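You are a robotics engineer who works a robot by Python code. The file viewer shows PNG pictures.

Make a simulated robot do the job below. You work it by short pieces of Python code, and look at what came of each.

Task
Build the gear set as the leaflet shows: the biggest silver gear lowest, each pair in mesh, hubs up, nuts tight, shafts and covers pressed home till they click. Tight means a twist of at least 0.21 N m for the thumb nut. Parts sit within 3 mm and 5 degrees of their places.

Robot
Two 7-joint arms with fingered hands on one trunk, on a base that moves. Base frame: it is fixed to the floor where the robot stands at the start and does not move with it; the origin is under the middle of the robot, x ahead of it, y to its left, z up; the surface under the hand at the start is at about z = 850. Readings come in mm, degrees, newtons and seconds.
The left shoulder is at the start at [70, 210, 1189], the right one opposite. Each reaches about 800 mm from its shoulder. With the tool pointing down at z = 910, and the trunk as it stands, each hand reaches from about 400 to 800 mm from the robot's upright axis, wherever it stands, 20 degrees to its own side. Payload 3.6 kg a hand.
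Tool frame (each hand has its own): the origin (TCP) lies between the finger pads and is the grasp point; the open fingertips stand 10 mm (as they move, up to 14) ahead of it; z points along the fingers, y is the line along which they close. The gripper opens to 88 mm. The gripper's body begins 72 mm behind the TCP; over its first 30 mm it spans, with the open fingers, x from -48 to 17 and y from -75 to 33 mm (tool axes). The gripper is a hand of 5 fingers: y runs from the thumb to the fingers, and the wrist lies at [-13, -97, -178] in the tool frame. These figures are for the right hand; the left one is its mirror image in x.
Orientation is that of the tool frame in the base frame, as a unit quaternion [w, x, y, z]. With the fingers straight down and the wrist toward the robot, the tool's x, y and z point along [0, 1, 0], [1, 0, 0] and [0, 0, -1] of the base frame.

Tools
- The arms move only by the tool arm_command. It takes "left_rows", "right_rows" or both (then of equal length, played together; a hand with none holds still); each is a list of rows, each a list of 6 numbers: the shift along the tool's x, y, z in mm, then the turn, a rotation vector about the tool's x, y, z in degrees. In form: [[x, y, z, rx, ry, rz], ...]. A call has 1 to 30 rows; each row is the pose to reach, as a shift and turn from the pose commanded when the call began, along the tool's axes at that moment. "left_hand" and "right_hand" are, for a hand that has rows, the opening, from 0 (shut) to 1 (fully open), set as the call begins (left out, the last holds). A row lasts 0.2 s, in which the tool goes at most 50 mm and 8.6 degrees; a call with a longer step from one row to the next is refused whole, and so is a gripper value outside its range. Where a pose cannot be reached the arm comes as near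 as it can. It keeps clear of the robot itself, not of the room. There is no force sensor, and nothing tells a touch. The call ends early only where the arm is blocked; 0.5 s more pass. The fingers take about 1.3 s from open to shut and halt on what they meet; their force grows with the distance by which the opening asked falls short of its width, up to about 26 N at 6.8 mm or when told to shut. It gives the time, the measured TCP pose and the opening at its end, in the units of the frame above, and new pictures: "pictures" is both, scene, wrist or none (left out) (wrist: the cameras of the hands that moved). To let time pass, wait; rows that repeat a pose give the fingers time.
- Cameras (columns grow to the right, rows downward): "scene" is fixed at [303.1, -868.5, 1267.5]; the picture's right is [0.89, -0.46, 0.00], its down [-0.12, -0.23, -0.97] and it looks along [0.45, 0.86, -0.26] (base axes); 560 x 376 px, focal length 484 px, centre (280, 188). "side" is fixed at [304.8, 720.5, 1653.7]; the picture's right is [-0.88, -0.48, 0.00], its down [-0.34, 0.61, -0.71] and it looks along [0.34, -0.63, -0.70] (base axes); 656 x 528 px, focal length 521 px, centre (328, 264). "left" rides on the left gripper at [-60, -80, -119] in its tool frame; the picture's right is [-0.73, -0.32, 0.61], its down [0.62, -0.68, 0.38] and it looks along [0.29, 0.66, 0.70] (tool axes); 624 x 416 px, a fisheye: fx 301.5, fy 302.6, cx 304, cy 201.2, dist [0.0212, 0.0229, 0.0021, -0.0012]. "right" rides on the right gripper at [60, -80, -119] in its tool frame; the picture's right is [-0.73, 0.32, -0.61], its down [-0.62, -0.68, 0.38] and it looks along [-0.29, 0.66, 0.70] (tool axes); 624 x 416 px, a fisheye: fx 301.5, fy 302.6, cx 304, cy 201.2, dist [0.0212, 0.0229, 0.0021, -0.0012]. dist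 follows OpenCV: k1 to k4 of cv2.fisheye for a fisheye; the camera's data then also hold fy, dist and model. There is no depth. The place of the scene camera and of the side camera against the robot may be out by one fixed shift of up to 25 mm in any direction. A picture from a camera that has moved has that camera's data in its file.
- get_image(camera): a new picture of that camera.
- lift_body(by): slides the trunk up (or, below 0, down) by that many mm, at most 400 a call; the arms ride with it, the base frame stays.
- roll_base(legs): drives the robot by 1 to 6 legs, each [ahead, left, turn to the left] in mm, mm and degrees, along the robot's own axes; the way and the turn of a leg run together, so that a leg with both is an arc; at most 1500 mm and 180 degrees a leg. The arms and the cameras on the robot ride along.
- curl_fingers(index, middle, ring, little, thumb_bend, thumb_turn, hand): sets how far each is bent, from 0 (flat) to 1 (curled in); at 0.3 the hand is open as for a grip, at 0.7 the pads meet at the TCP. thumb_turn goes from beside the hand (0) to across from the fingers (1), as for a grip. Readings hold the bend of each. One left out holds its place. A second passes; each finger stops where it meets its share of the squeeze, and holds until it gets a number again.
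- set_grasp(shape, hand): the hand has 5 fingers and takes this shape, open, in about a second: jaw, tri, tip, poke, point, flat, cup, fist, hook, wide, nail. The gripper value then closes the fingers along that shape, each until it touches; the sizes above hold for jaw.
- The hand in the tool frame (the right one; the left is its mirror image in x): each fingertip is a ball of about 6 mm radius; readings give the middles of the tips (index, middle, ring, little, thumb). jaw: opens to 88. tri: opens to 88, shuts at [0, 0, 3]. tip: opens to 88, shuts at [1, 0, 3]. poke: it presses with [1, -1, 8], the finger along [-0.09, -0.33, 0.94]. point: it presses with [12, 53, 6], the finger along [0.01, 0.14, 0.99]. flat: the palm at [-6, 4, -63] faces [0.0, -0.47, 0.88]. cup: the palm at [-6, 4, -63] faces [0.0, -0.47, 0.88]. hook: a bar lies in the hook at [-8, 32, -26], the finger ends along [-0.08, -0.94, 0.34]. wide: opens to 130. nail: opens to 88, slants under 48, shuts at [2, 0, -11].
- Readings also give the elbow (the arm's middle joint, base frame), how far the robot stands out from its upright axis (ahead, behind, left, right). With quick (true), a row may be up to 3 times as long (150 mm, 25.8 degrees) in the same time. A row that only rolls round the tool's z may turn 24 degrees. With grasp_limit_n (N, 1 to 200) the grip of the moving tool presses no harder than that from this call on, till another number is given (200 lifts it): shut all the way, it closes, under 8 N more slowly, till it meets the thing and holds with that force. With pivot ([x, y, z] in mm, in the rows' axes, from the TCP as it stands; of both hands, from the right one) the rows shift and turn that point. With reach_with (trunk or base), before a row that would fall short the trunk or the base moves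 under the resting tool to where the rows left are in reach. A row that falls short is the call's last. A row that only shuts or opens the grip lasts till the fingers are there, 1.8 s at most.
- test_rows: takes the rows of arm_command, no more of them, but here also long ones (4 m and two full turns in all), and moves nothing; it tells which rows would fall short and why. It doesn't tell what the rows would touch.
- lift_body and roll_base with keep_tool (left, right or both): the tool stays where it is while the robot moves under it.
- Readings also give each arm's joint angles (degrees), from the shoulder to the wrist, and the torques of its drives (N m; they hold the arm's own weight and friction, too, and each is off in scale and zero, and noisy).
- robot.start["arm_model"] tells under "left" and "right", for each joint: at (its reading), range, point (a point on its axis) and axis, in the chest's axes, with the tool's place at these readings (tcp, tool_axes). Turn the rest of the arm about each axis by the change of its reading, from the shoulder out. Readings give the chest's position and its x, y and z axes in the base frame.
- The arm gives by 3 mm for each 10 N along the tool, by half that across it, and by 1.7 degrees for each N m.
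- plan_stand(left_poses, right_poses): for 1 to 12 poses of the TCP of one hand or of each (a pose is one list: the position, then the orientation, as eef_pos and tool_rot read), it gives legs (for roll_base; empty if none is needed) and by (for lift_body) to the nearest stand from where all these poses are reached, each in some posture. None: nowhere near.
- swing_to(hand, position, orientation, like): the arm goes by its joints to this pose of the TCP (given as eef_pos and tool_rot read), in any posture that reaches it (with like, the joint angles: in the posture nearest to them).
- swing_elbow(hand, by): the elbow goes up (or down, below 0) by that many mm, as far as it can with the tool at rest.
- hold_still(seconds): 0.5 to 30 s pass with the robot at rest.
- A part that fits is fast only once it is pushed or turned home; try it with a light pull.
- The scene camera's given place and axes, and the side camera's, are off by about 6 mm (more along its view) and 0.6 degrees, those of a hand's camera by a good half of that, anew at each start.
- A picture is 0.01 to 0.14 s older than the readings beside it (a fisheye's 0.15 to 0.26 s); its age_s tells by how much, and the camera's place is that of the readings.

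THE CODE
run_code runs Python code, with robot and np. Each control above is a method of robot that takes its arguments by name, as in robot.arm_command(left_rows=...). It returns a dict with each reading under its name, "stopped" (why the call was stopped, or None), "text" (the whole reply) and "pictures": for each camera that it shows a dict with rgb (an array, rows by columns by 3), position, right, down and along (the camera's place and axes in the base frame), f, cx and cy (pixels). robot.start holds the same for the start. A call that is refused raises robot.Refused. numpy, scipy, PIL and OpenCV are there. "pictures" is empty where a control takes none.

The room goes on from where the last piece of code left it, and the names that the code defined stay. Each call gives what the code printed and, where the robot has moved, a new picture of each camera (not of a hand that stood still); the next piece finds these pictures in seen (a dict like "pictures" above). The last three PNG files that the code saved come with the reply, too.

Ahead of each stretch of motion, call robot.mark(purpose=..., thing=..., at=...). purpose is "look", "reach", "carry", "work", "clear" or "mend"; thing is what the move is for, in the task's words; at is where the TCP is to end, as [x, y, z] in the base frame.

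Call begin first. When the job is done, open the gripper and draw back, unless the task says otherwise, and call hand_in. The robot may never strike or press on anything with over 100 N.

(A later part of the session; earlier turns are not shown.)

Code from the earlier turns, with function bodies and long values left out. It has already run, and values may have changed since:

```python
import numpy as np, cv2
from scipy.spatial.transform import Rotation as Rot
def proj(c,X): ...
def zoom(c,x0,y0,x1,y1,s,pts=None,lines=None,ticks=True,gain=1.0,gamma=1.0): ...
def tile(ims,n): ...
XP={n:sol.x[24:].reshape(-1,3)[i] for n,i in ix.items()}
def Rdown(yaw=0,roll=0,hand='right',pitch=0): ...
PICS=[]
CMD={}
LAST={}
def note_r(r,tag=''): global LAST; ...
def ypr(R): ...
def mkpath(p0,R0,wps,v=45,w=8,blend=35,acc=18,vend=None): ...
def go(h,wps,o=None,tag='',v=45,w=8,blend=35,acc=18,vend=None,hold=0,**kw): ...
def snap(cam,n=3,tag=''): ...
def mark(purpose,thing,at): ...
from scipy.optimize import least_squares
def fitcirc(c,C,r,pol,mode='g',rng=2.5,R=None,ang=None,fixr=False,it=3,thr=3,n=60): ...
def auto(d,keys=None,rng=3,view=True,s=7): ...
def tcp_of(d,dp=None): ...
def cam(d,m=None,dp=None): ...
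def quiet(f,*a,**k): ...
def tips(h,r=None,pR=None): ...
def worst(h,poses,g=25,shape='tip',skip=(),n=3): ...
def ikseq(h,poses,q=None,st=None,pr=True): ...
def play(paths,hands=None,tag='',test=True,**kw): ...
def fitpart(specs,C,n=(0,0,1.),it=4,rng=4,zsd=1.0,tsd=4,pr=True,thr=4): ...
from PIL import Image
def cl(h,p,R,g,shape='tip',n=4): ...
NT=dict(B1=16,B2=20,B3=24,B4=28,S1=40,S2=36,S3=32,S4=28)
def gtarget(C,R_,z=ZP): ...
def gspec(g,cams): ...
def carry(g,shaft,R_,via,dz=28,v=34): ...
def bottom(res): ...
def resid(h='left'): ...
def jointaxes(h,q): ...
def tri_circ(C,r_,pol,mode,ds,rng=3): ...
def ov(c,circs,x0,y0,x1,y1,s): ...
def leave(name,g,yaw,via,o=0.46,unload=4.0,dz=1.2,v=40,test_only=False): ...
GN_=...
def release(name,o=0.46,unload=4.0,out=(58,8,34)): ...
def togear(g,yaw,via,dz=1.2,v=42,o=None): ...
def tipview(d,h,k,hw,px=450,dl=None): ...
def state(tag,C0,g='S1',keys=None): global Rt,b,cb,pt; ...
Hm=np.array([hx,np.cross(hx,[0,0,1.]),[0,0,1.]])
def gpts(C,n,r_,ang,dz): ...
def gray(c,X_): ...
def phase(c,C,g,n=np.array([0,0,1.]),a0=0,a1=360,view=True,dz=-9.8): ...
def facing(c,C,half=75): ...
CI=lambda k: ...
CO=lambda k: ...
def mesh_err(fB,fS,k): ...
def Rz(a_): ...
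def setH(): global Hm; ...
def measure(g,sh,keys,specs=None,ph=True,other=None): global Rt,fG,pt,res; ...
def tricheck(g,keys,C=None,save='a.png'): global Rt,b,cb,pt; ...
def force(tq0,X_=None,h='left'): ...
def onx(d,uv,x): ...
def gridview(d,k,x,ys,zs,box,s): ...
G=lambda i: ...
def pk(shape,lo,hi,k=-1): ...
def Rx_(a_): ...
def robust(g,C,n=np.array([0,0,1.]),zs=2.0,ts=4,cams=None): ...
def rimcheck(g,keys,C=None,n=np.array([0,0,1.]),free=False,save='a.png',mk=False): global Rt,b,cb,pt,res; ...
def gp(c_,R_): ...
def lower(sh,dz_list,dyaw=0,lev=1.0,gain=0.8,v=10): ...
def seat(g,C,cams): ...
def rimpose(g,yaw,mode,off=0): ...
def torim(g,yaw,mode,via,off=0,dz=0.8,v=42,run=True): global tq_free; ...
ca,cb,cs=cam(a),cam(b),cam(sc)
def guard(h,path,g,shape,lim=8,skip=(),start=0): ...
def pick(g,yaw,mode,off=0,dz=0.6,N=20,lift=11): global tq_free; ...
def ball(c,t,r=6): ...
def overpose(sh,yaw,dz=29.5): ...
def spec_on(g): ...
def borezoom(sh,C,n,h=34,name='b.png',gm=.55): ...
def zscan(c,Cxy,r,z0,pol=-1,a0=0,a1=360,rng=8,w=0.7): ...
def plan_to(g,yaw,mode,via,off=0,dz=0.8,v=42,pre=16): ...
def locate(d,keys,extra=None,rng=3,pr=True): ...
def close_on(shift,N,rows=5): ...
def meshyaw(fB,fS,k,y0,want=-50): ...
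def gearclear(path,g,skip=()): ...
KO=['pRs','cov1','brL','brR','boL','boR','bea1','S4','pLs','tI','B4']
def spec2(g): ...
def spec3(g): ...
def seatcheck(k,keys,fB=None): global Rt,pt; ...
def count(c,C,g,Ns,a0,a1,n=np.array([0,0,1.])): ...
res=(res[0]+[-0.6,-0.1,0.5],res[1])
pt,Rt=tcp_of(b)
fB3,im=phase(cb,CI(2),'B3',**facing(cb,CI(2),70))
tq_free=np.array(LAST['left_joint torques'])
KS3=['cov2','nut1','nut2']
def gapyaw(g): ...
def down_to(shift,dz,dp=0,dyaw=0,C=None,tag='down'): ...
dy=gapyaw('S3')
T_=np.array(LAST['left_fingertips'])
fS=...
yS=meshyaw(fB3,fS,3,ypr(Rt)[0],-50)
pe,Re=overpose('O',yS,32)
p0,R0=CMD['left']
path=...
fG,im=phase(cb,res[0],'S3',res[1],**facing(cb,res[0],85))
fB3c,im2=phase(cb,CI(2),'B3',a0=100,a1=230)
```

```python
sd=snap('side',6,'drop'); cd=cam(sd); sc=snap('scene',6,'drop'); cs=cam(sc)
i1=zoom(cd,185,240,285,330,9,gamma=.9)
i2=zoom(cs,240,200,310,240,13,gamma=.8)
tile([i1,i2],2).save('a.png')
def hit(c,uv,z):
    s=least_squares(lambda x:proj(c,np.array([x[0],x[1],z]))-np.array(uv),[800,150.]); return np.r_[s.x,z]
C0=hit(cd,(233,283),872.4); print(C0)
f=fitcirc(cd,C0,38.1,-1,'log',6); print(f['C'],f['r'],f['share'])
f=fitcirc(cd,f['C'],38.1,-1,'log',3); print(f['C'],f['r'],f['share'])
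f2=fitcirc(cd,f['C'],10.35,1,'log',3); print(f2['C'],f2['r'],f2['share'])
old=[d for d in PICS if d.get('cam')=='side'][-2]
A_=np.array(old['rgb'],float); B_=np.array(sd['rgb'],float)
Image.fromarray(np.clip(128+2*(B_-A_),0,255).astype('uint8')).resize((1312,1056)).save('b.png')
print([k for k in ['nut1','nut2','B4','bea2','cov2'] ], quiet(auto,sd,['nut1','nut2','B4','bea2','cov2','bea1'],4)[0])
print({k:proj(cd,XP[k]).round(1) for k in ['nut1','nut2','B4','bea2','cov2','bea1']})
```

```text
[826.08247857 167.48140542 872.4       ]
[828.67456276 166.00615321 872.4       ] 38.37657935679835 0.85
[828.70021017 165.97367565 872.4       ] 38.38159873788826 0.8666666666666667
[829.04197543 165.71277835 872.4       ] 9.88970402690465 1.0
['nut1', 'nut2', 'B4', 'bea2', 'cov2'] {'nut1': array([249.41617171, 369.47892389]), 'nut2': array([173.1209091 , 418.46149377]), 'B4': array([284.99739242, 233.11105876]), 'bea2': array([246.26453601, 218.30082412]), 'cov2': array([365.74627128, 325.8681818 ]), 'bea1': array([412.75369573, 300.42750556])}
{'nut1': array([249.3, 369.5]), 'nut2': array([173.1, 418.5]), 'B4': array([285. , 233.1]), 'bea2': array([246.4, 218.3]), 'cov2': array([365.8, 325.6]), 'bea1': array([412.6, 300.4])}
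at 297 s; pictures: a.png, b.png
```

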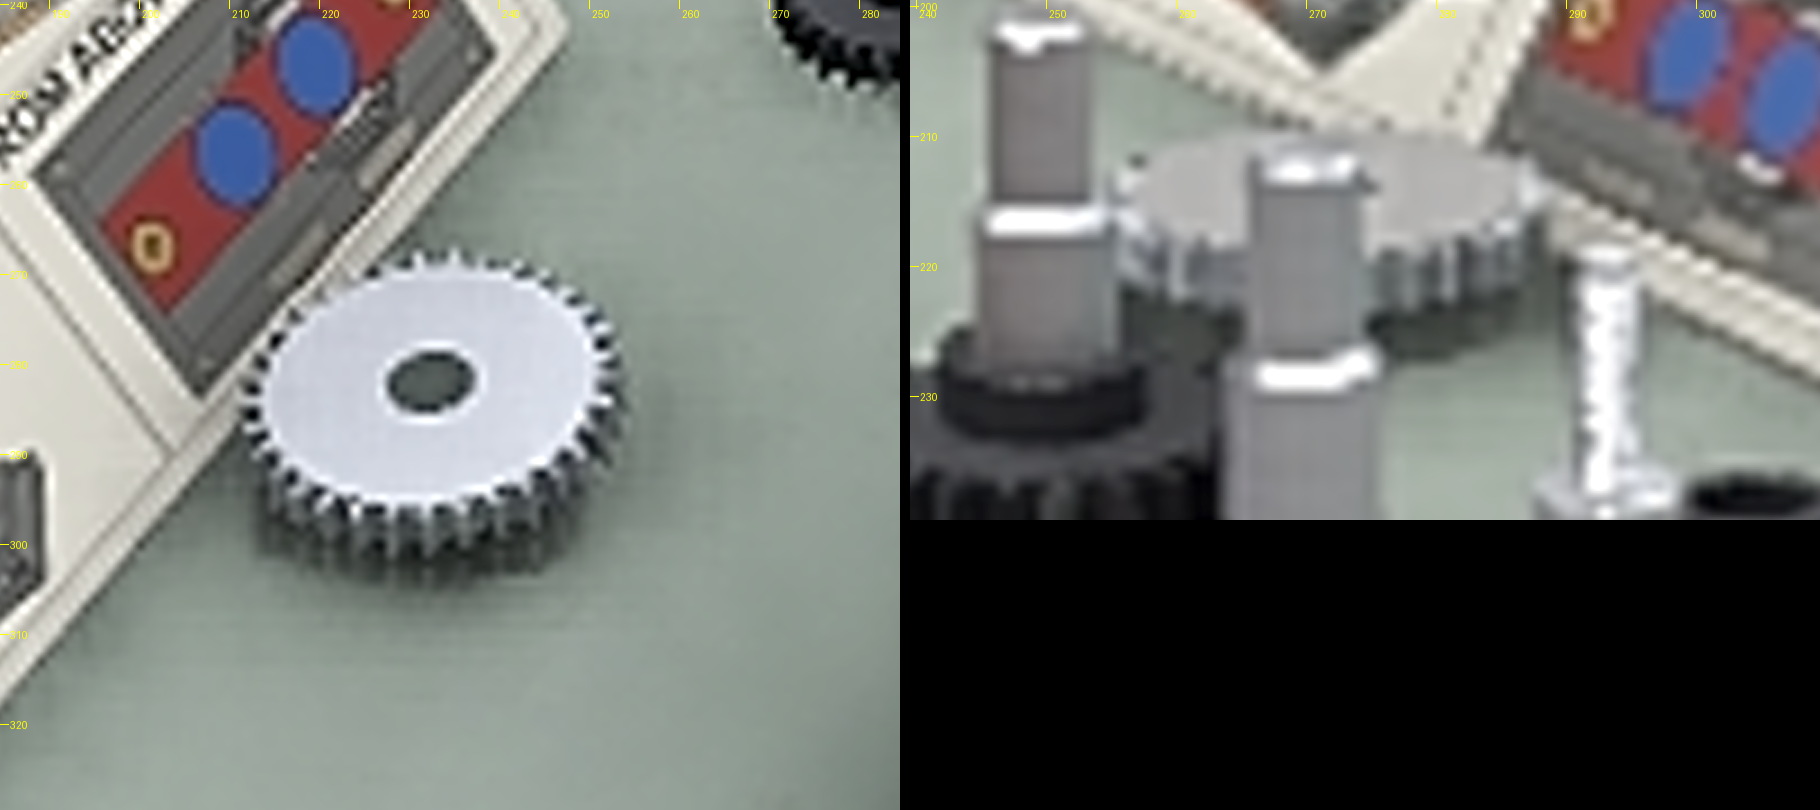

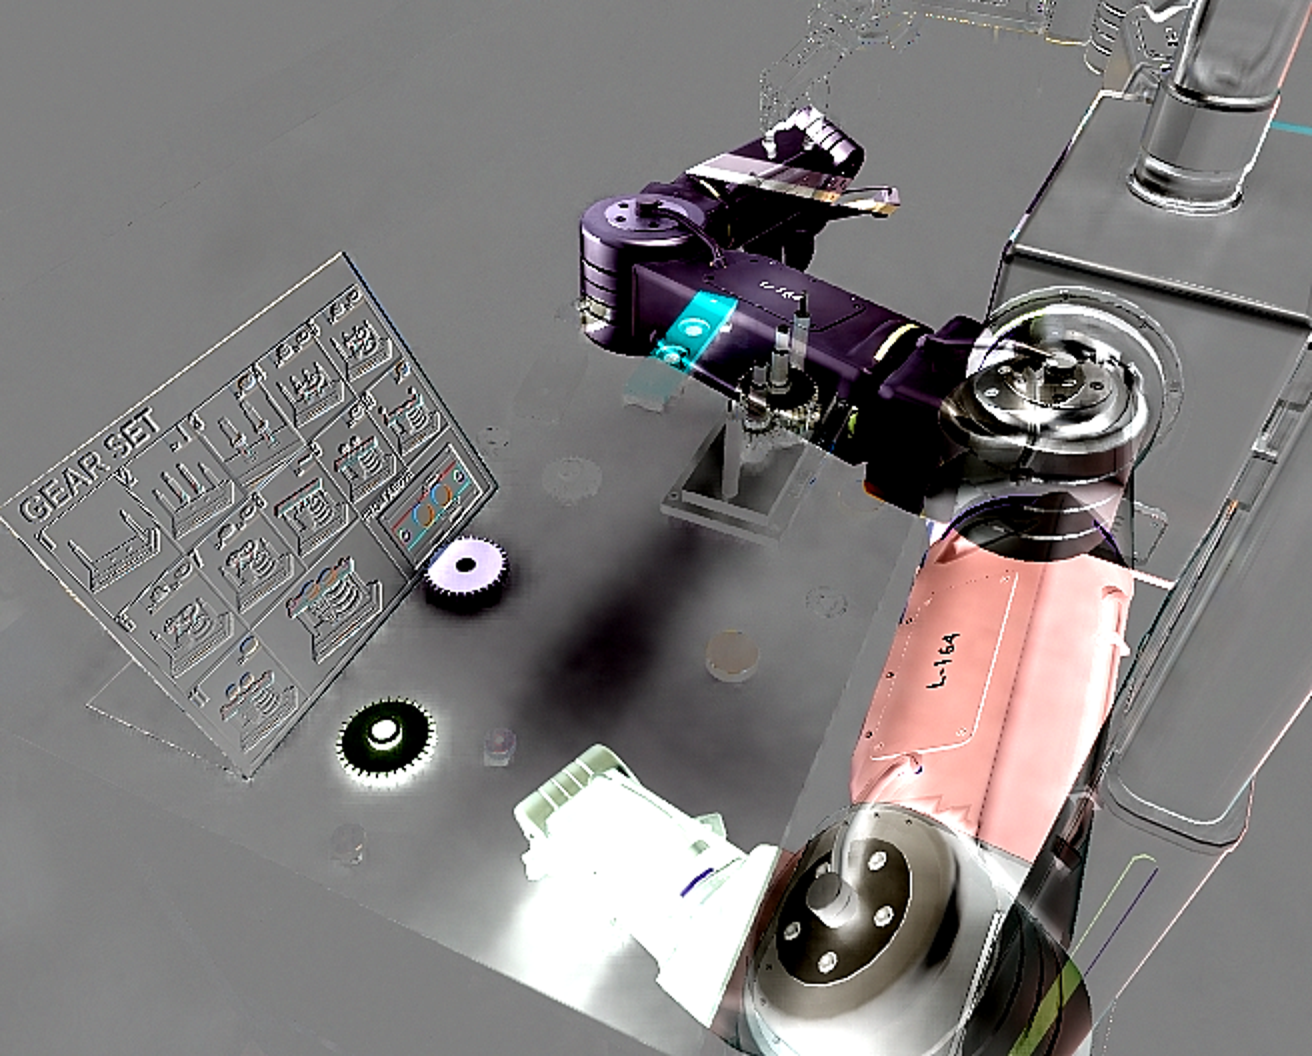

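```python
ZB=850.4
XP['S3u']=np.array([828.8,165.9,872.4])
def Ry_(d): return Rot.from_euler('y',d,degrees=True).as_matrix()
def Rlean(yaw,lean): return Rdown(yaw)@Ry_(lean)
OFF=6.0
Rg=Rlean(-75,42); Cm=np.r_[XP['S3u'][:2],ZB+14.2]   # where the line between the tips is to lie
GTu=np.array([0,OFF,3.0]); p=Cm-Rg@GTu
p0,R0=CMD['left']; Rm=Rlean(-62,15)
pre=p-Rg[:,2]*22+[0,0,12]
path=mkpath(p0,R0,[(p0+[8,8,16],R0),(np.array([720,-40,1040.]),Rm),(np.array([775,130,945.]),Rg),(pre,Rg)],v=42,acc=8,blend=35)
print(len(path),p.round(1),worst('left',path,50,'tri',n=5))
qs=ikseq('left',path[::3]+[(pre,Rg),(p,Rg)])
# roll plan
print('roll')
seq=[]
for s in np.linspace(0,1,8):
    th=110*s; yaw=-75+s*80; R_=Rlean(yaw,42-th)
    t=np.radians(th); low=max(43.75*np.sin(t)+abs(6.5*np.cos(t)),15*np.sin(t)+14.2*np.cos(t))
    C_=np.r_[np.array([815,166])*(1-s)+np.array([745,110])*s,ZB+low+8]
    seq.append((C_-R_@GTu,R_))
ikseq('left',seq,q=qs[-1])
for P_,R_ in seq: print(cl('left',P_,R_,42,'tri',2),'cam z',(P_+R_@np.array([-60,-80,-119.])).round())
```

```text
16 [825.3 171.2 866.8] [('table', np.float64(29.6), 15, [-7.0, 50.0, 3.0]), ('studR', np.float64(30.7), 0, [-7.0, 50.0, 3.0]), ('studL', np.float64(34.6), 4, [-0.0, -50.0, 3.0]), ('shItip', np.float64(38.9), 3, [-0.0, -50.0, 3.0]), ('shOtip', np.float64(46.0), 2, [-7.0, 50.0, 3.0])]
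    [ 650. -195. 1045.] [ 88. -10. -95.  86.  67. -67.  50.] err 0.0 margin 13.0 elbow [ 621.  154. 1261.] wrist [ 616. -138. 1237.]
    [ 676. -140. 1050.] [ 90.   1. -96.  97.  63. -65.  47.] err 0.0 margin 16.0 elbow [ 631.  211. 1270.] wrist [ 628.  -79. 1237.]
    [ 721.  -35. 1035.] [  90.   21. -102.  112.   50.  -56.   38.] err 0.0 margin 25.0 elbow [ 620.  320. 1268.] wrist [ 644.   34. 1209.]
    [754.  64. 982.] [  85.   37. -110.  117.   26.  -47.   30.] err 0.0 margin 27.0 elbow [ 584.  397. 1239.] wrist [ 643.  128. 1139.]
    [789. 144. 926.] [  75.   47. -112.  109.    5.  -32.   26.] err 0.0 margin 35.0 elbow [ 544.  440. 1205.] wrist [ 658.  209. 1067.]
    [811. 167. 895.] [  71.   46. -110.  100.    2.  -25.   27.] err 0.0 margin 37.0 elbow [ 541.  438. 1190.] wrist [ 680.  233. 1036.]
    [811. 167. 895.] [  71.   46. -110.  100.    2.  -25.   27.] err 0.0 margin 37.0 elbow [ 541.  438. 1190.] wrist [ 680.  233. 1036.]
    [825. 171. 867.] [  67.   43. -108.   92.   -2.  -21.   28.] err 0.0 margin 39.0 elbow [ 543.  426. 1170.] wrist [ 694.  236. 1007.]
roll
    [812. 171. 875.] [  67.   46. -108.   97.   -2.  -23.   28.] err 0.0 margin 39.0 elbow [ 537.  435. 1175.] wrist [ 681.  237. 1015.]
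    [801. 163. 879.] [  77.   42. -115.   97.   23.  -26.   29.] err 0.0 margin 32.0 elbow [ 560.  421. 1205.] wrist [ 698.  220. 1044.]
    [791. 154. 890.] [  82.   40. -118.   96.   46.  -25.   30.] err 0.0 margin 29.0 elbow [ 570.  416. 1227.] wrist [ 715.  219. 1067.]
    [781. 146. 898.] [  83.   41. -118.   94.   66.  -22.   30.] err 0.0 margin 29.0 elbow [ 567.  420. 1231.] wrist [ 726.  231. 1074.]
    [770. 138. 903.] [  80.   45. -115.   94.   81.  -17.   31.] err 0.0 margin 32.0 elbow [ 555.  433. 1221.] wrist [ 723.  251. 1065.]
    [760. 130. 905.] [  74.   48. -112.   95.   90.   -8.   34.] err 0.0 margin 35.0 elbow [ 536.  448. 1201.] wrist [ 703.  270. 1040.]
    [749. 121. 904.] [  66.   51. -109.   97.   92.    6.   41.] err 0.0 margin 38.0 elbow [ 515.  457. 1177.] wrist [ 670.  279. 1003.]
    [739. 112. 903.] [  55.   51. -106.   97.   95.   24.   45.] err 0.0 margin 41.0 elbow [ 497.  456. 1145.] wrist [627. 273. 958.]
[('table', 9.3, [-7.0, 42.0, 3.0]), ('foot', 163.9, [-8.0, 38.0, -41.0])] cam z [671. 216. 923.]
[('table', 14.8, [-7.0, 42.0, 3.0]), ('foot', 163.0, [-8.0, 43.0, -32.0])] cam z [670. 187. 959.]
[('table', 26.8, [-7.0, 42.0, 3.0]), ('foot', 166.7, [-7.0, 49.0, -13.0])] cam z [678. 168. 996.]
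[('table', 35.6, [7.0, 42.0, 3.0]), ('foot', 165.3, [-7.0, 42.0, 3.0])] cam z [ 688.  161. 1022.]
[('table', 39.2, [7.0, 42.0, 3.0]), ('foot', 161.9, [-7.0, 42.0, 3.0])] cam z [ 694.  165. 1036.]
[('table', 39.7, [7.0, 42.0, 3.0]), ('foot', 157.1, [-0.0, -42.0, 3.0])] cam z [ 691.  176. 1036.]
[('table', 35.9, [36.0, 20.0, -33.0]), ('foot', 139.3, [-0.0, -42.0, 3.0])] cam z [ 676.  187. 1025.]
[('table', 21.7, [36.0, 20.0, -33.0]), ('foot', 122.1, [-0.0, -42.0, 3.0])] cam z [ 651.  193. 1003.]
at 297 s; pictures: none, as the robot has not moved
```

```python
guard('left',path,50,'tri',15)
mark('mend','third silver gear',p)
play({'left':path},{'left':1.0},'to fallen S3'); tq_free=np.array(LAST['left_joint torques'])
print(LAST['left_bend'],LAST['left_fingertips'])
```

```text
clear [('table', np.float64(29.6), 15, [-7.0, 50.0, 3.0]), ('studR', np.float64(30.7), 0, [-7.0, 50.0, 3.0]), ('studL', np.float64(34.6), 4, [-0.0, -50.0, 3.0]), ('shItip', np.float64(38.9), 3, [-0.0, -50.0, 3.0])]
left t=301.1 pos [812.1 166.8 893.6] ypr [-74.8   40.34   9.99] gap 81.2 | meas-cmd [ 1.  -0.6 -1.6] rot [-0.16 -0.12  0.2 ]
   q [72.5, 46.1, -112.1, 100.8, -1.0, -25.4, 30.4] tq [10.56, 0.23, 5.94, 1.65, -0.21, 0.03, 0.07] stopped None
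   meas-true [ 13.8 -50.  108.2]
[0.32, 0.3, 0.95, 0.96, 0.35, 0.97] [[-7.3, 47.0, 3.7], [7.7, 49.9, 4.5], [21.6, -5.3, -46.7], [30.2, -7.3, -52.4], [-0.5, -50.6, 1.7]]
at 301 s; pictures: scene, left, side
```

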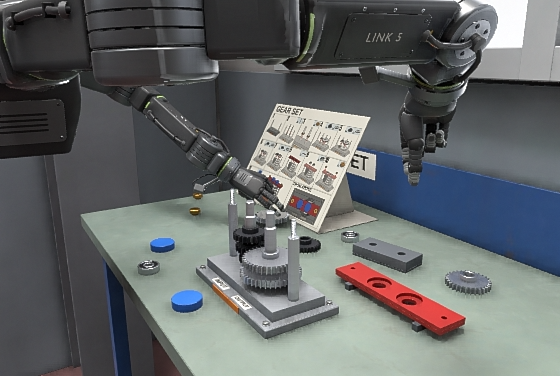

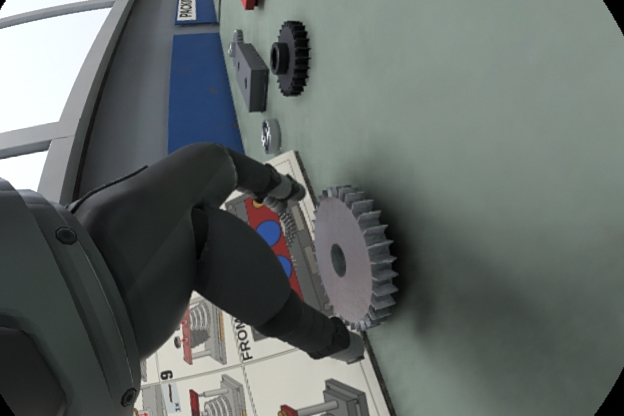

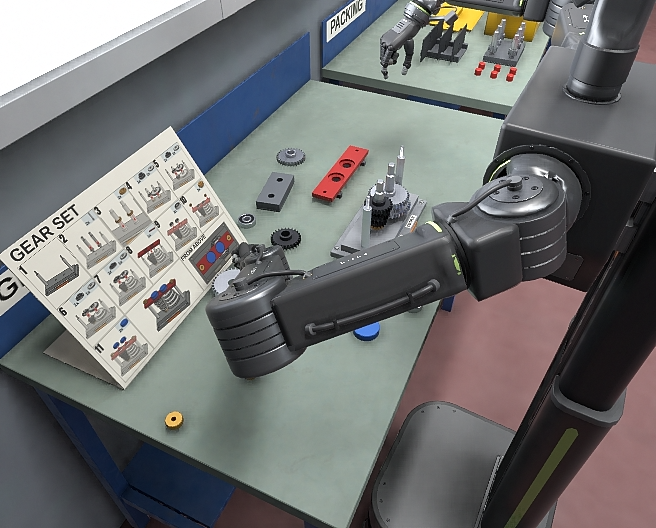

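```python
def curl(hand='left',**kw):
    r_=robot.curl_fingers(hand=hand,**kw); note_r(r_); print(r_[hand+'_bend'],r_[hand+'_fingertips'],r_['stopped']); return r_
curl(index=0.22,middle=0.22)
b=snap('left',4,'S3u'); locate(b,['B4','bea2','rkA','rkB']); cb=cam(b); pt,Rt=tcp_of(b); setH()
sd=snap('side',4,'S3u'); cd=cam(sd)
n0=np.array([0,0,1.])
r_=fitpart([(cb,10.35,0,1,'log',0),(cb,38.1,0,-1,'log',0)],XP['S3u'],n0,4,3,0.2,0.3)
print(r_[0]-XP['S3u'])
fU,im=phase(cb,XP['S3u'],'S3',**facing(cb,XP['S3u'],70),dz=0); 
u=proj(cb,XP['S3u']); h=100
T=tips('left',pR=(pt,Rt))
im0=zoom(cb,int(u[0])-h,int(u[1])-h,int(u[0])+h,int(u[1])+h,4.5,lines=[proj(cb,gpts(XP['S3u'],n0,r,np.arange(0,361,6),dz)) for r,dz in((10.35,0),(38.1,0),(43.75,-12.3))]+[ball(cb,t) for t in T[[0,1,4]]],gamma=.7)
tile([im0,im.resize((900,900))],2).save('a.png')
print('vis-cmd',(pt-CMD['left'][0]).round(1))
```

```text
[0.24, 0.22, 0.95, 0.96, 0.35, 0.97] [[-6.1, 55.7, 0.3], [8.8, 61.3, 1.1], [21.6, -5.3, -46.7], [30.2, -7.3, -52.4], [-0.4, -49.8, 1.1]] None
locate left ['bea2', 'rkB'] dp [ 0.47  0.63  0.26 -0.04 -0.03  0.07] max res px 0.68 tcp [812.46 167.21 894.06] [-74.69  40.31  10.01]
part [828.39 165.43 872.47] tilt [-0.08  0.03] inliers [72, 49] bias [-0.36  0.3 ]
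[-0.40501178 -0.47098337  0.07081351]
S3 phase 5.45 pitch 10.91 score 0.82
vis-cmd [ 1.4 -0.2 -1.1]
at 304 s; pictures: scene, left, side, a.png
```

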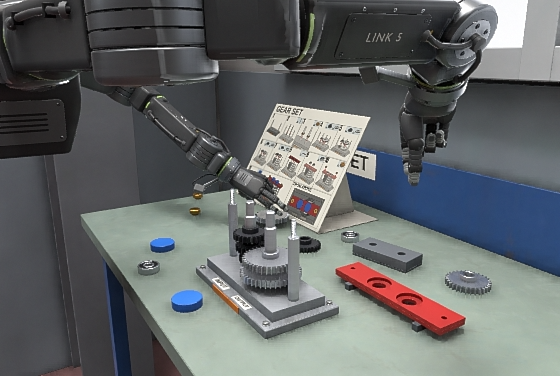

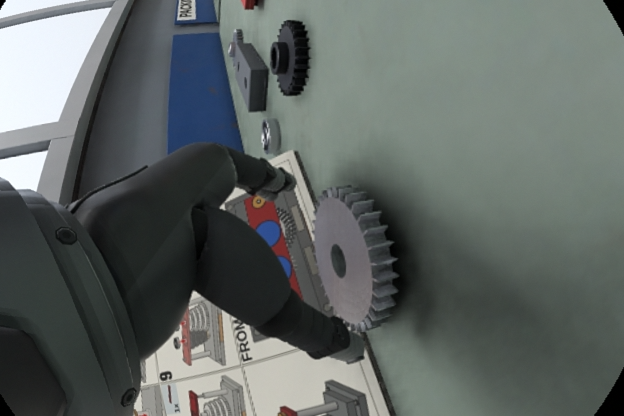

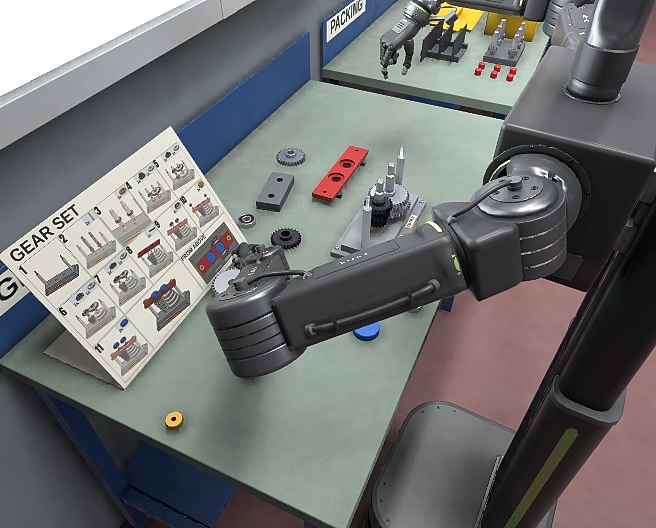

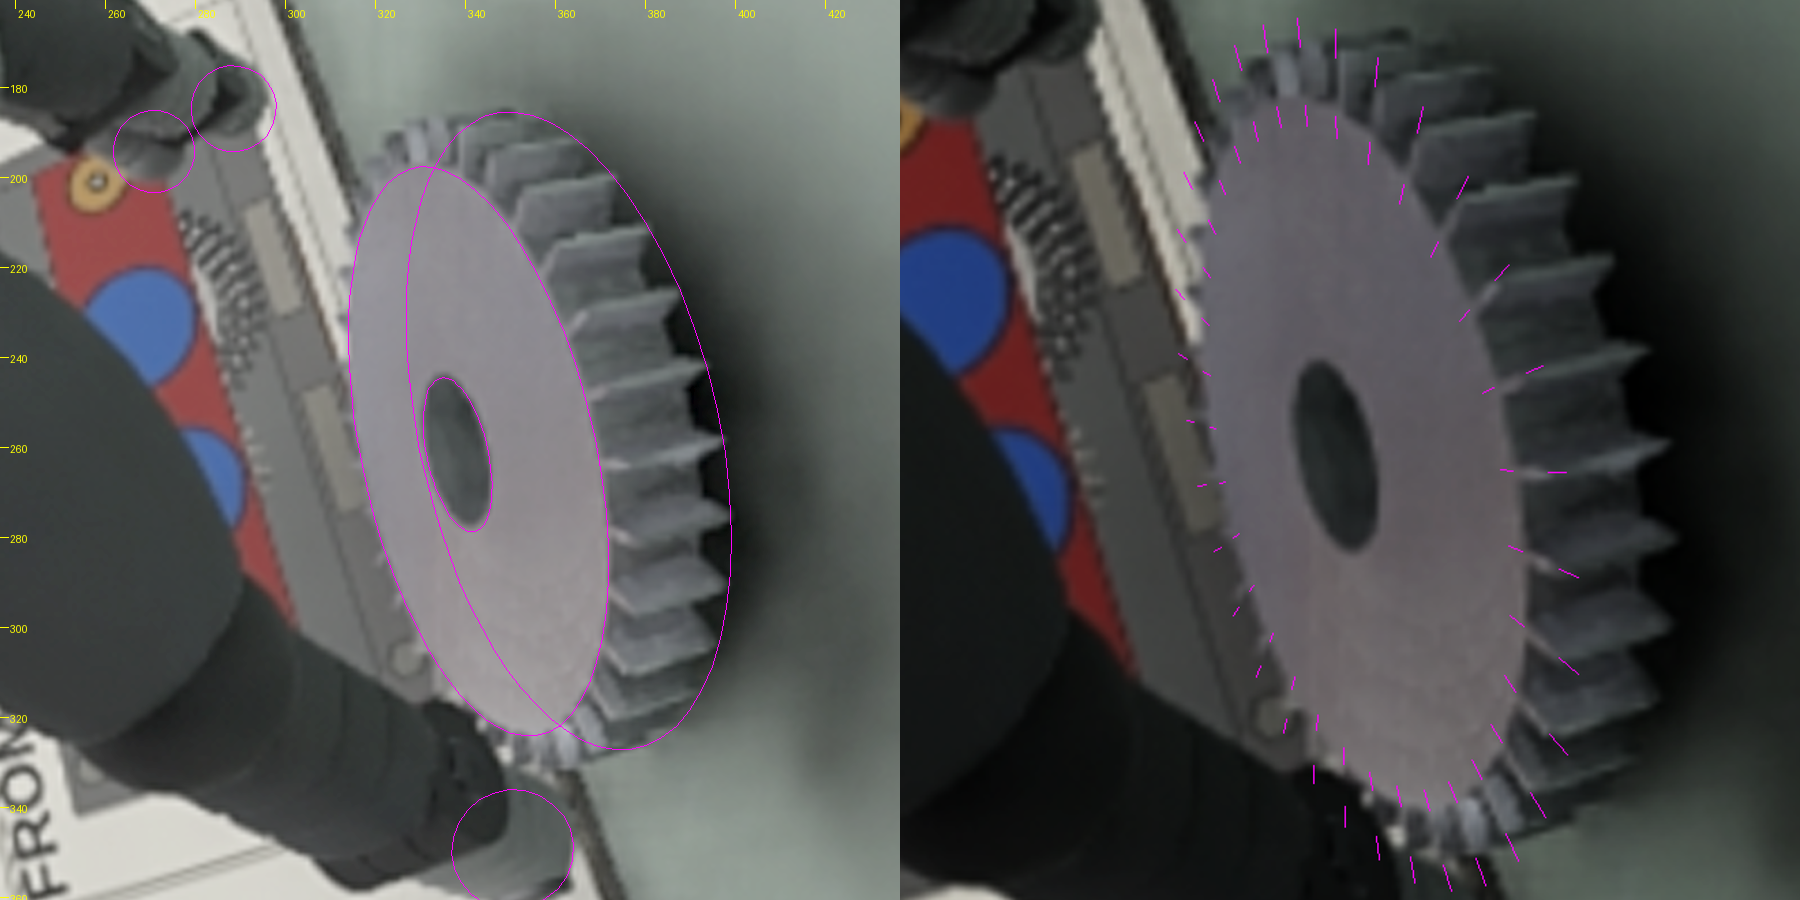

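```python
XP['S3u']=np.array([828.55,165.6,872.4])
OFF=4.5; GTu=np.array([0,OFF,3.0])
Rg=Rlean(-71,42); Cm=np.r_[XP['S3u'][:2],ZB+14.4]; p=Cm-Rg@GTu-np.array([0.7,0,-0.8])
go('left',[(p-Rg[:,2]*12+[0,0,9],Rg),(p,Rg)],None,'down',v=11,acc=5,blend=5)
print('force',force(tq_free))
def ucheck(C,n,save='a.png',zs=0.2,ts=0.3,h=105,hubside=False):
    global b,cb,pt,Rt,res
    b=snap('left',4,'S3u'); locate(b,['B4','bea2','rkA','rkB','cov2','nut1']); cb=cam(b); pt,Rt=tcp_of(b)
    r_=quiet(fitpart,[(cb,10.35,0,1,'log',0),(cb,38.1,0,-1,'log',0)],C,n,4,3,zs,ts)
    res=fitpart([(cb,10.35,0,1,'log',0),(cb,38.1,0,-1,'log',0)],r_[0],r_[1],4,2,zs,ts)
    T=tips('left',pR=(pt,Rt)); d_=T-res[0]; hh=d_@res[1]
    print('in tool',(Rt.T@(res[0]-6.5*res[1]-pt)).round(1),'n',(Rt.T@res[1]).round(3),'tips (r, depth under flat face)',[(round(float(np.linalg.norm(d_[i]-hh[i]*res[1])),1),round(float(-hh[i]),1)) for i in(0,1,4)],'gap',LAST['left_finger_gap'])
    u=proj(cb,res[0])
    zoom(cb,int(u[0])-h,int(u[1])-h,int(u[0])+h,int(u[1])+h,450/h,lines=[proj(cb,gpts(res[0],res[1],r,np.arange(0,361,6),dz)) for r,dz in((10.35,0),(38.1,0),(43.75,-12.3))]+[ball(cb,t) for t in T[[0,1,4]]],gamma=.7).save(save)
ucheck(XP['S3u'],n0)
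```

```text
left t=305.6 pos [824.8 167.8 869.2] ypr [-71.04  39.6   12.32] gap 91.9 | meas-cmd [ 0.3 -1.4  1.4] rot [-0.32 -0.36 -0.03]
   q [67.0, 43.0, -108.5, 94.7, -4.3, -26.6, 33.2] tq [10.95, 0.43, 5.92, 1.73, -0.36, -0.05, 0.07] stopped None
   meas-true [ 14.2 -52.  111.6]
force [ 0.2 -0.4 -1. ]
locate left ['B4', 'bea2'] dp [ 0.55  0.66  0.1  -0.01  0.01  0.15] max res px 0.36 tcp [825.05 168.46 869.09] [-70.88  39.55  12.39]
part [828.5  165.38 872.42] tilt [-0.24  0.36] inliers [72, 31] bias [-0.4  -0.02]
in tool [-0.5  4.1  3.9] n [ 0.671  0.001 -0.742] tips (r, depth under flat face) [(53.8, 6.6), (57.5, -1.8), (53.9, 4.4)] gap 91.9
at 306 s; pictures: scene, left, side, a.png
```

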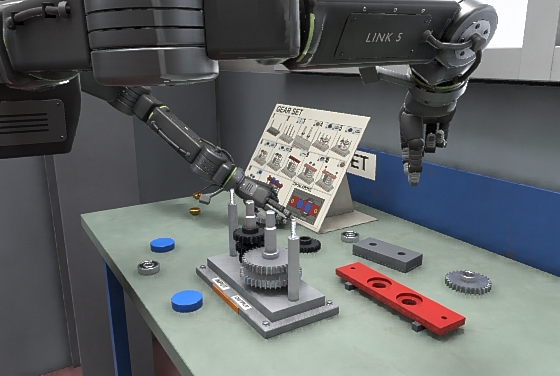

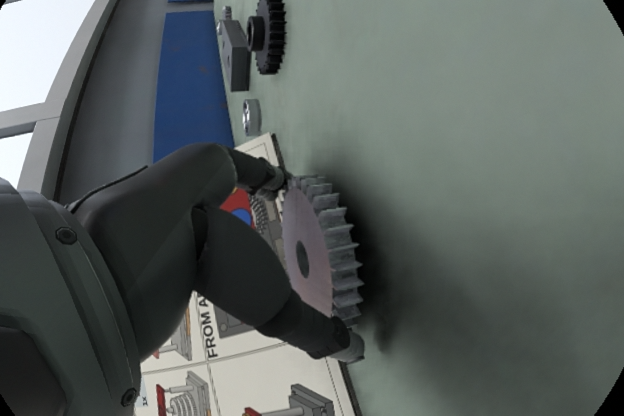

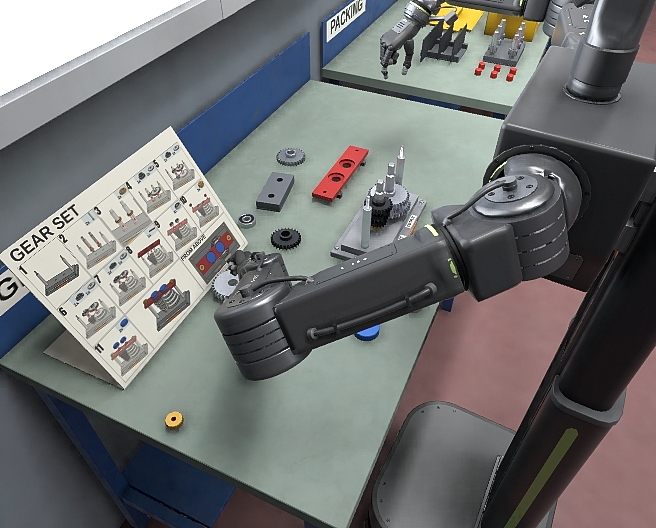

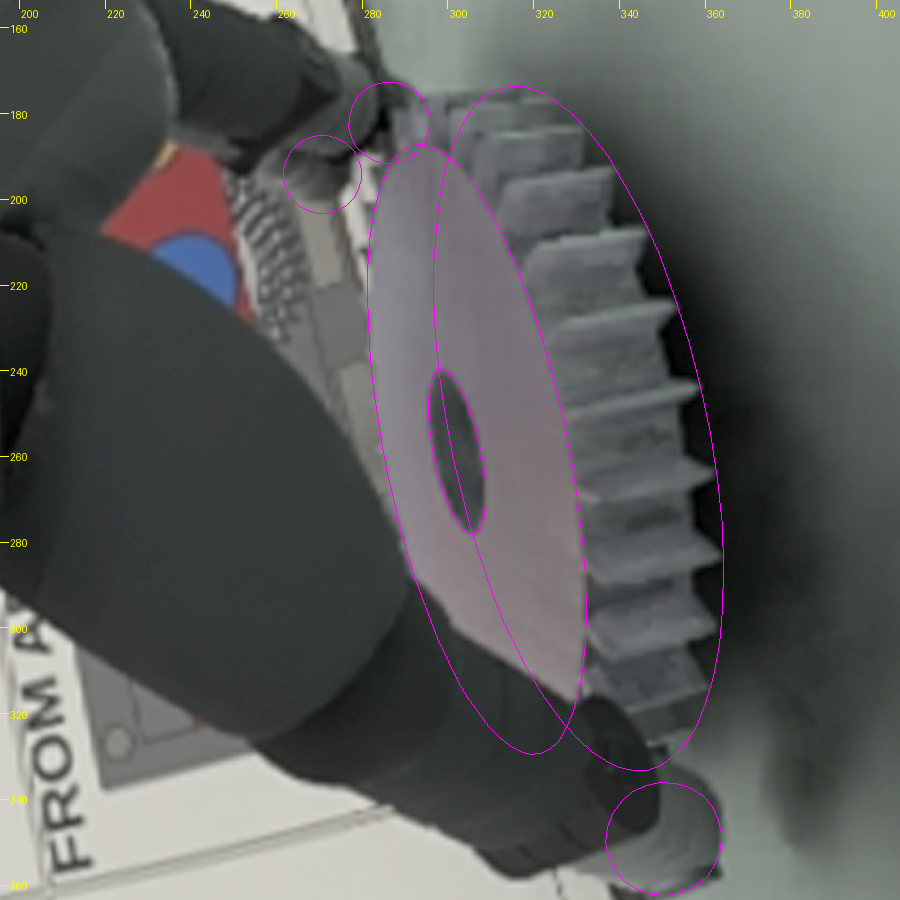

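```python
p0,R0=CMD['left']; P_=p0+[0,0,-3.2]
play({'left':[(P_,R0)]*8},{'left':0.0},'close',grasp_limit_n=22)
print(LAST['left_fingertips'],force(tq_free))
ucheck(res[0],n0,zs=1.5,ts=4)
```

```text
left t=307.3 pos [823.5 167.7 866. ] ypr [-70.95  39.45  12.52] gap 77.5 | meas-cmd [-1.  -1.5  1.4] rot [-0.13 -0.22  0.05]
   q [66.7, 42.6, -108.5, 94.2, -4.3, -26.6, 33.2] tq [9.79, 1.23, 4.65, 1.64, -0.08, -0.19, 0.06] stopped None
   meas-true [ 13.1 -52.3 111.6]
[[-8.1, 47.4, 2.5], [8.0, 47.0, 3.7], [21.4, -6.2, -52.3], [29.7, -6.8, -58.5], [0.3, -44.2, 2.3]] [ 2.3 -2.1 -0.2]
locate left ['bea2'] dp [ 0.59  0.45  0.92 -0.09 -0.04  0.12] max res px 0.28 tcp [823.78 168.4  866.43] [-70.85  39.51  12.51]
part [828.78 166.04 872.1 ] tilt [-0.21  0.42] inliers [72, 30] bias [-0.42  0.02]
in tool [2.4 3.9 3.3] n [ 0.671 -0.003 -0.741] tips (r, depth under flat face) [(44.2, 13.0), (43.3, 3.1), (48.2, 7.0)] gap 77.5
at 307 s; pictures: scene, left, side, a.png
```

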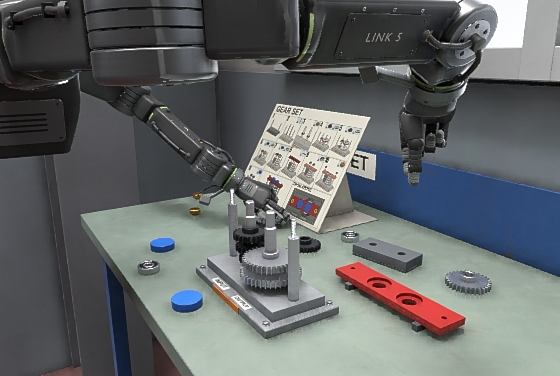

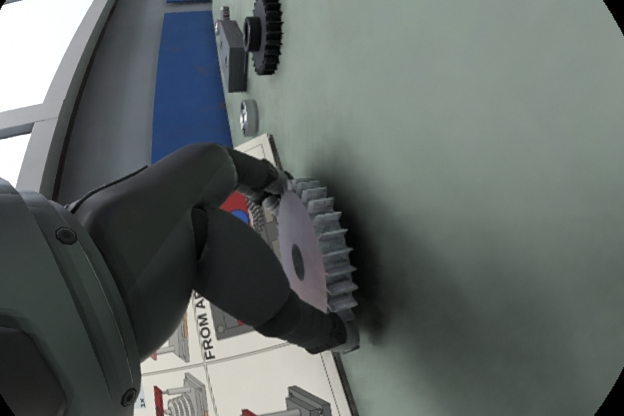

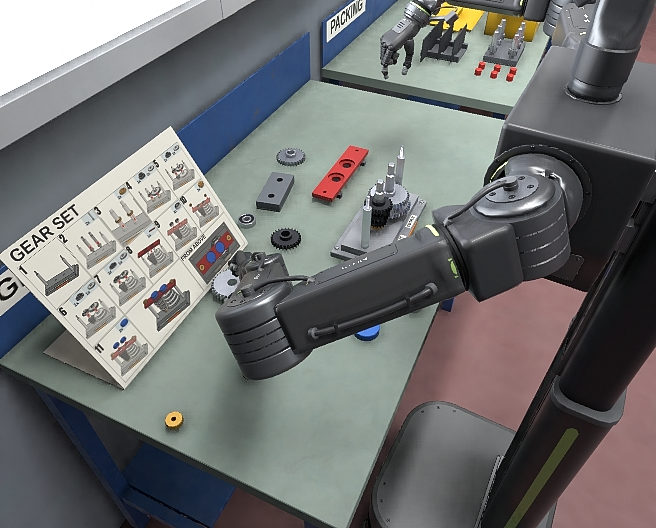

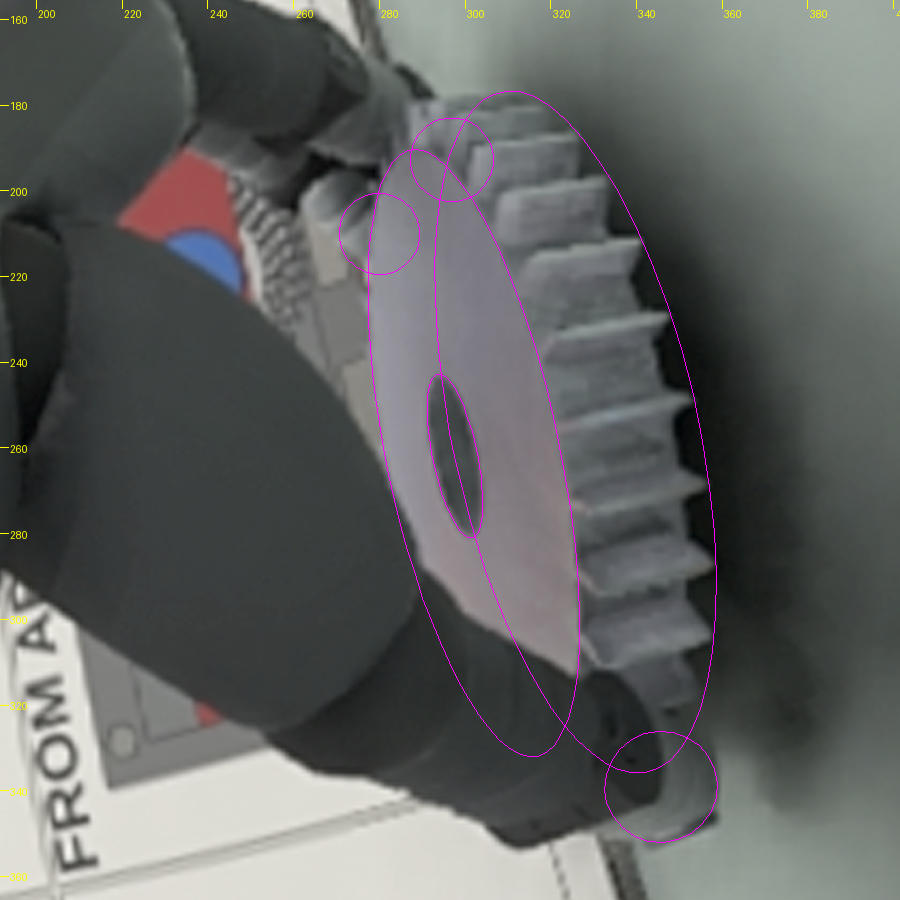

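```python
p0,R0=CMD['left']
play({'left':[(p0,R0)]*3},None,'squeeze')
print(LAST['left_fingertips'])
T_=np.array(LAST['left_fingertips']); span=(T_[0,1]+T_[1,1])/2-T_[4,1]; print(span)
ucheck(res[0],n0,zs=1.5,ts=4)
if span<88.5 and res[1][2]>0.99:
    go('left',[(p0+[-3,0,7],R0),(p0+[-15,-3,10],R0)],None,'lift',v=6,acc=3,blend=3)
    print(LAST['left_fingertips'],force(tq_free))
    ucheck(res[0]+[-15,-3,9],res[1],zs=2.5,ts=6)
```

```text
left t=308.2 pos [823.5 167.9 866. ] ypr [-71.    39.34  12.58] gap 77.5 | meas-cmd [-1.  -1.3  1.4] rot [ 0.   -0.09 -0.  ]
   q [66.8, 42.6, -108.5, 94.2, -4.2, -26.7, 33.1] tq [10.31, 0.67, 4.38, 1.38, -0.01, -0.2, 0.07] stopped None
   meas-true [ 13.1 -52.1 111.6]
[[-7.1, 48.4, 2.9], [8.8, 48.8, 3.6], [20.5, -4.2, -53.5], [29.8, -5.9, -58.5], [0.3, -44.2, 2.3]]
92.8
locate left ['B4'] dp [ 1.44  0.3   1.16 -0.1   0.01  0.1 ] max res px 0.21 tcp [824.59 168.37 866.6 ] [-70.89  39.4   12.55]
part [829.53 165.85 872.41] tilt [-0.01  0.16] inliers [71, 29] bias [-0.41  0.07]
in tool [2.4 4.  3.1] n [ 0.671  0.001 -0.741] tips (r, depth under flat face) [(45.0, 12.7), (45.1, 2.5), (48.3, 7.3)] gap 77.5
at 308 s; pictures: scene, side, a.png
```

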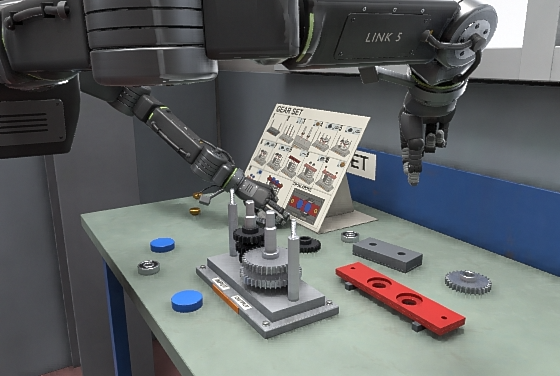

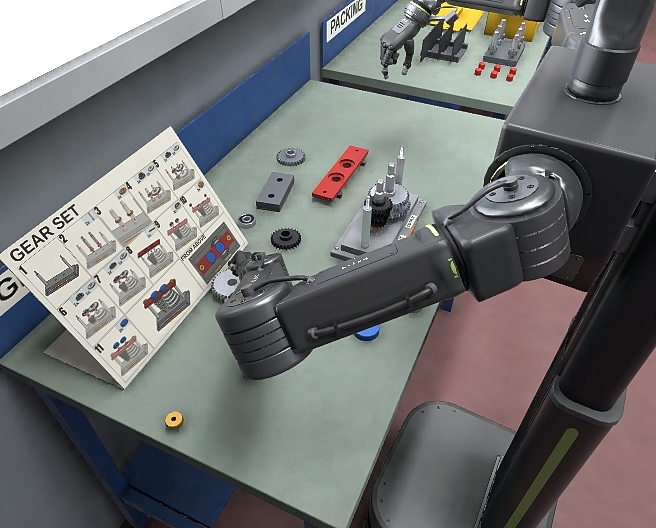

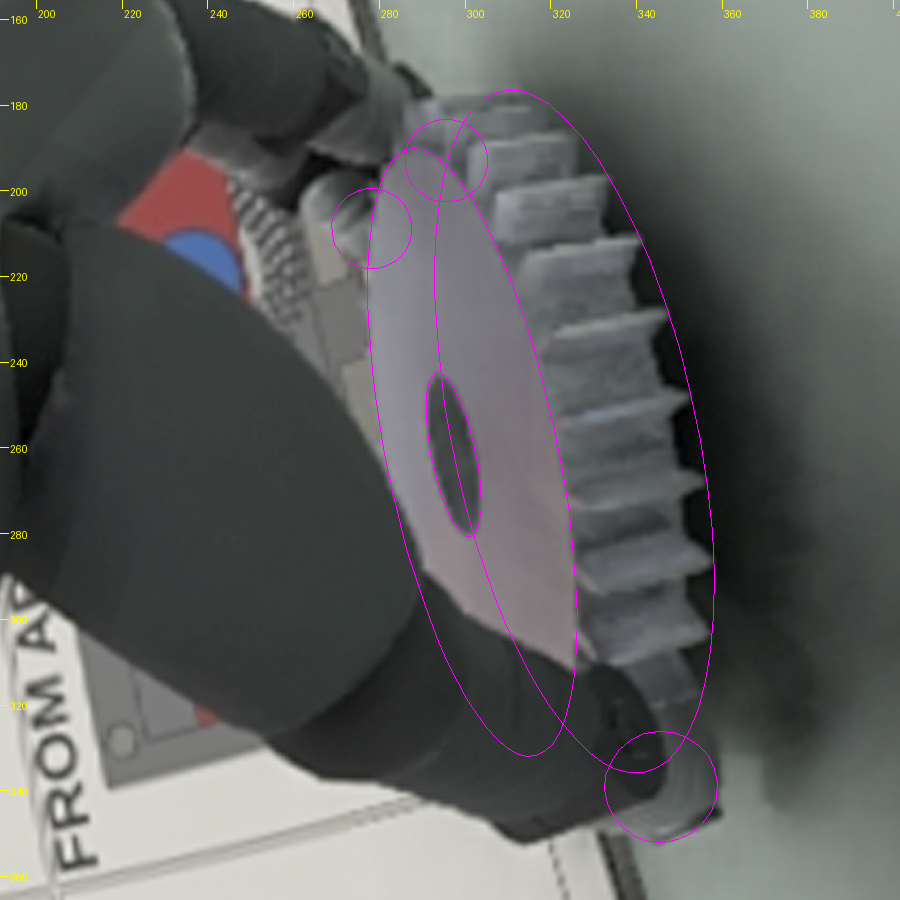

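```python
p0,R0=CMD['left']
go('left',[(p0+[-2,0,6],R0),(p0+[-14,-3,9],R0)],None,'lift',v=6,acc=3,blend=3)
print(LAST['left_fingertips'],force(tq_free))
C_old=res[0].copy()
ucheck(res[0]+[-14,-3,8],res[1],zs=4,ts=8)
print((res[0]-C_old).round(1))
```

```text
left t=309.8 pos [811.8 165.2 874.4] ypr [-70.99  39.47  12.42] gap 72.4 | meas-cmd [ 1.3 -1.   0.8] rot [-0.23 -0.24  0.01]
   q [67.2, 44.4, -108.6, 98.7, -3.9, -29.3, 32.5] tq [12.54, 1.0, 6.37, 2.51, -0.46, -0.11, -0.01] stopped None
   meas-true [ 15.  -51.5 110.5]
[[-8.1, 49.7, 1.7], [8.2, 41.4, 4.7], [21.4, -2.6, -55.3], [31.0, -5.4, -58.7], [-0.2, -38.5, 3.2]] [ 3.8 -2.2 -6.4]
no landmarks: readings only
part [820.36 160.94 879.73] tilt [-1.95  1.54] inliers [18, 11] bias [-0.54  0.02]
in tool [4.8 7.  5.8] n [ 0.654 -0.031 -0.756] tips (r, depth under flat face) [(44.3, 13.2), (34.5, 4.5), (45.8, 6.4)] gap 72.4
[-9.2 -4.9  7.3]
at 310 s; pictures: scene, left, side, a.png
```

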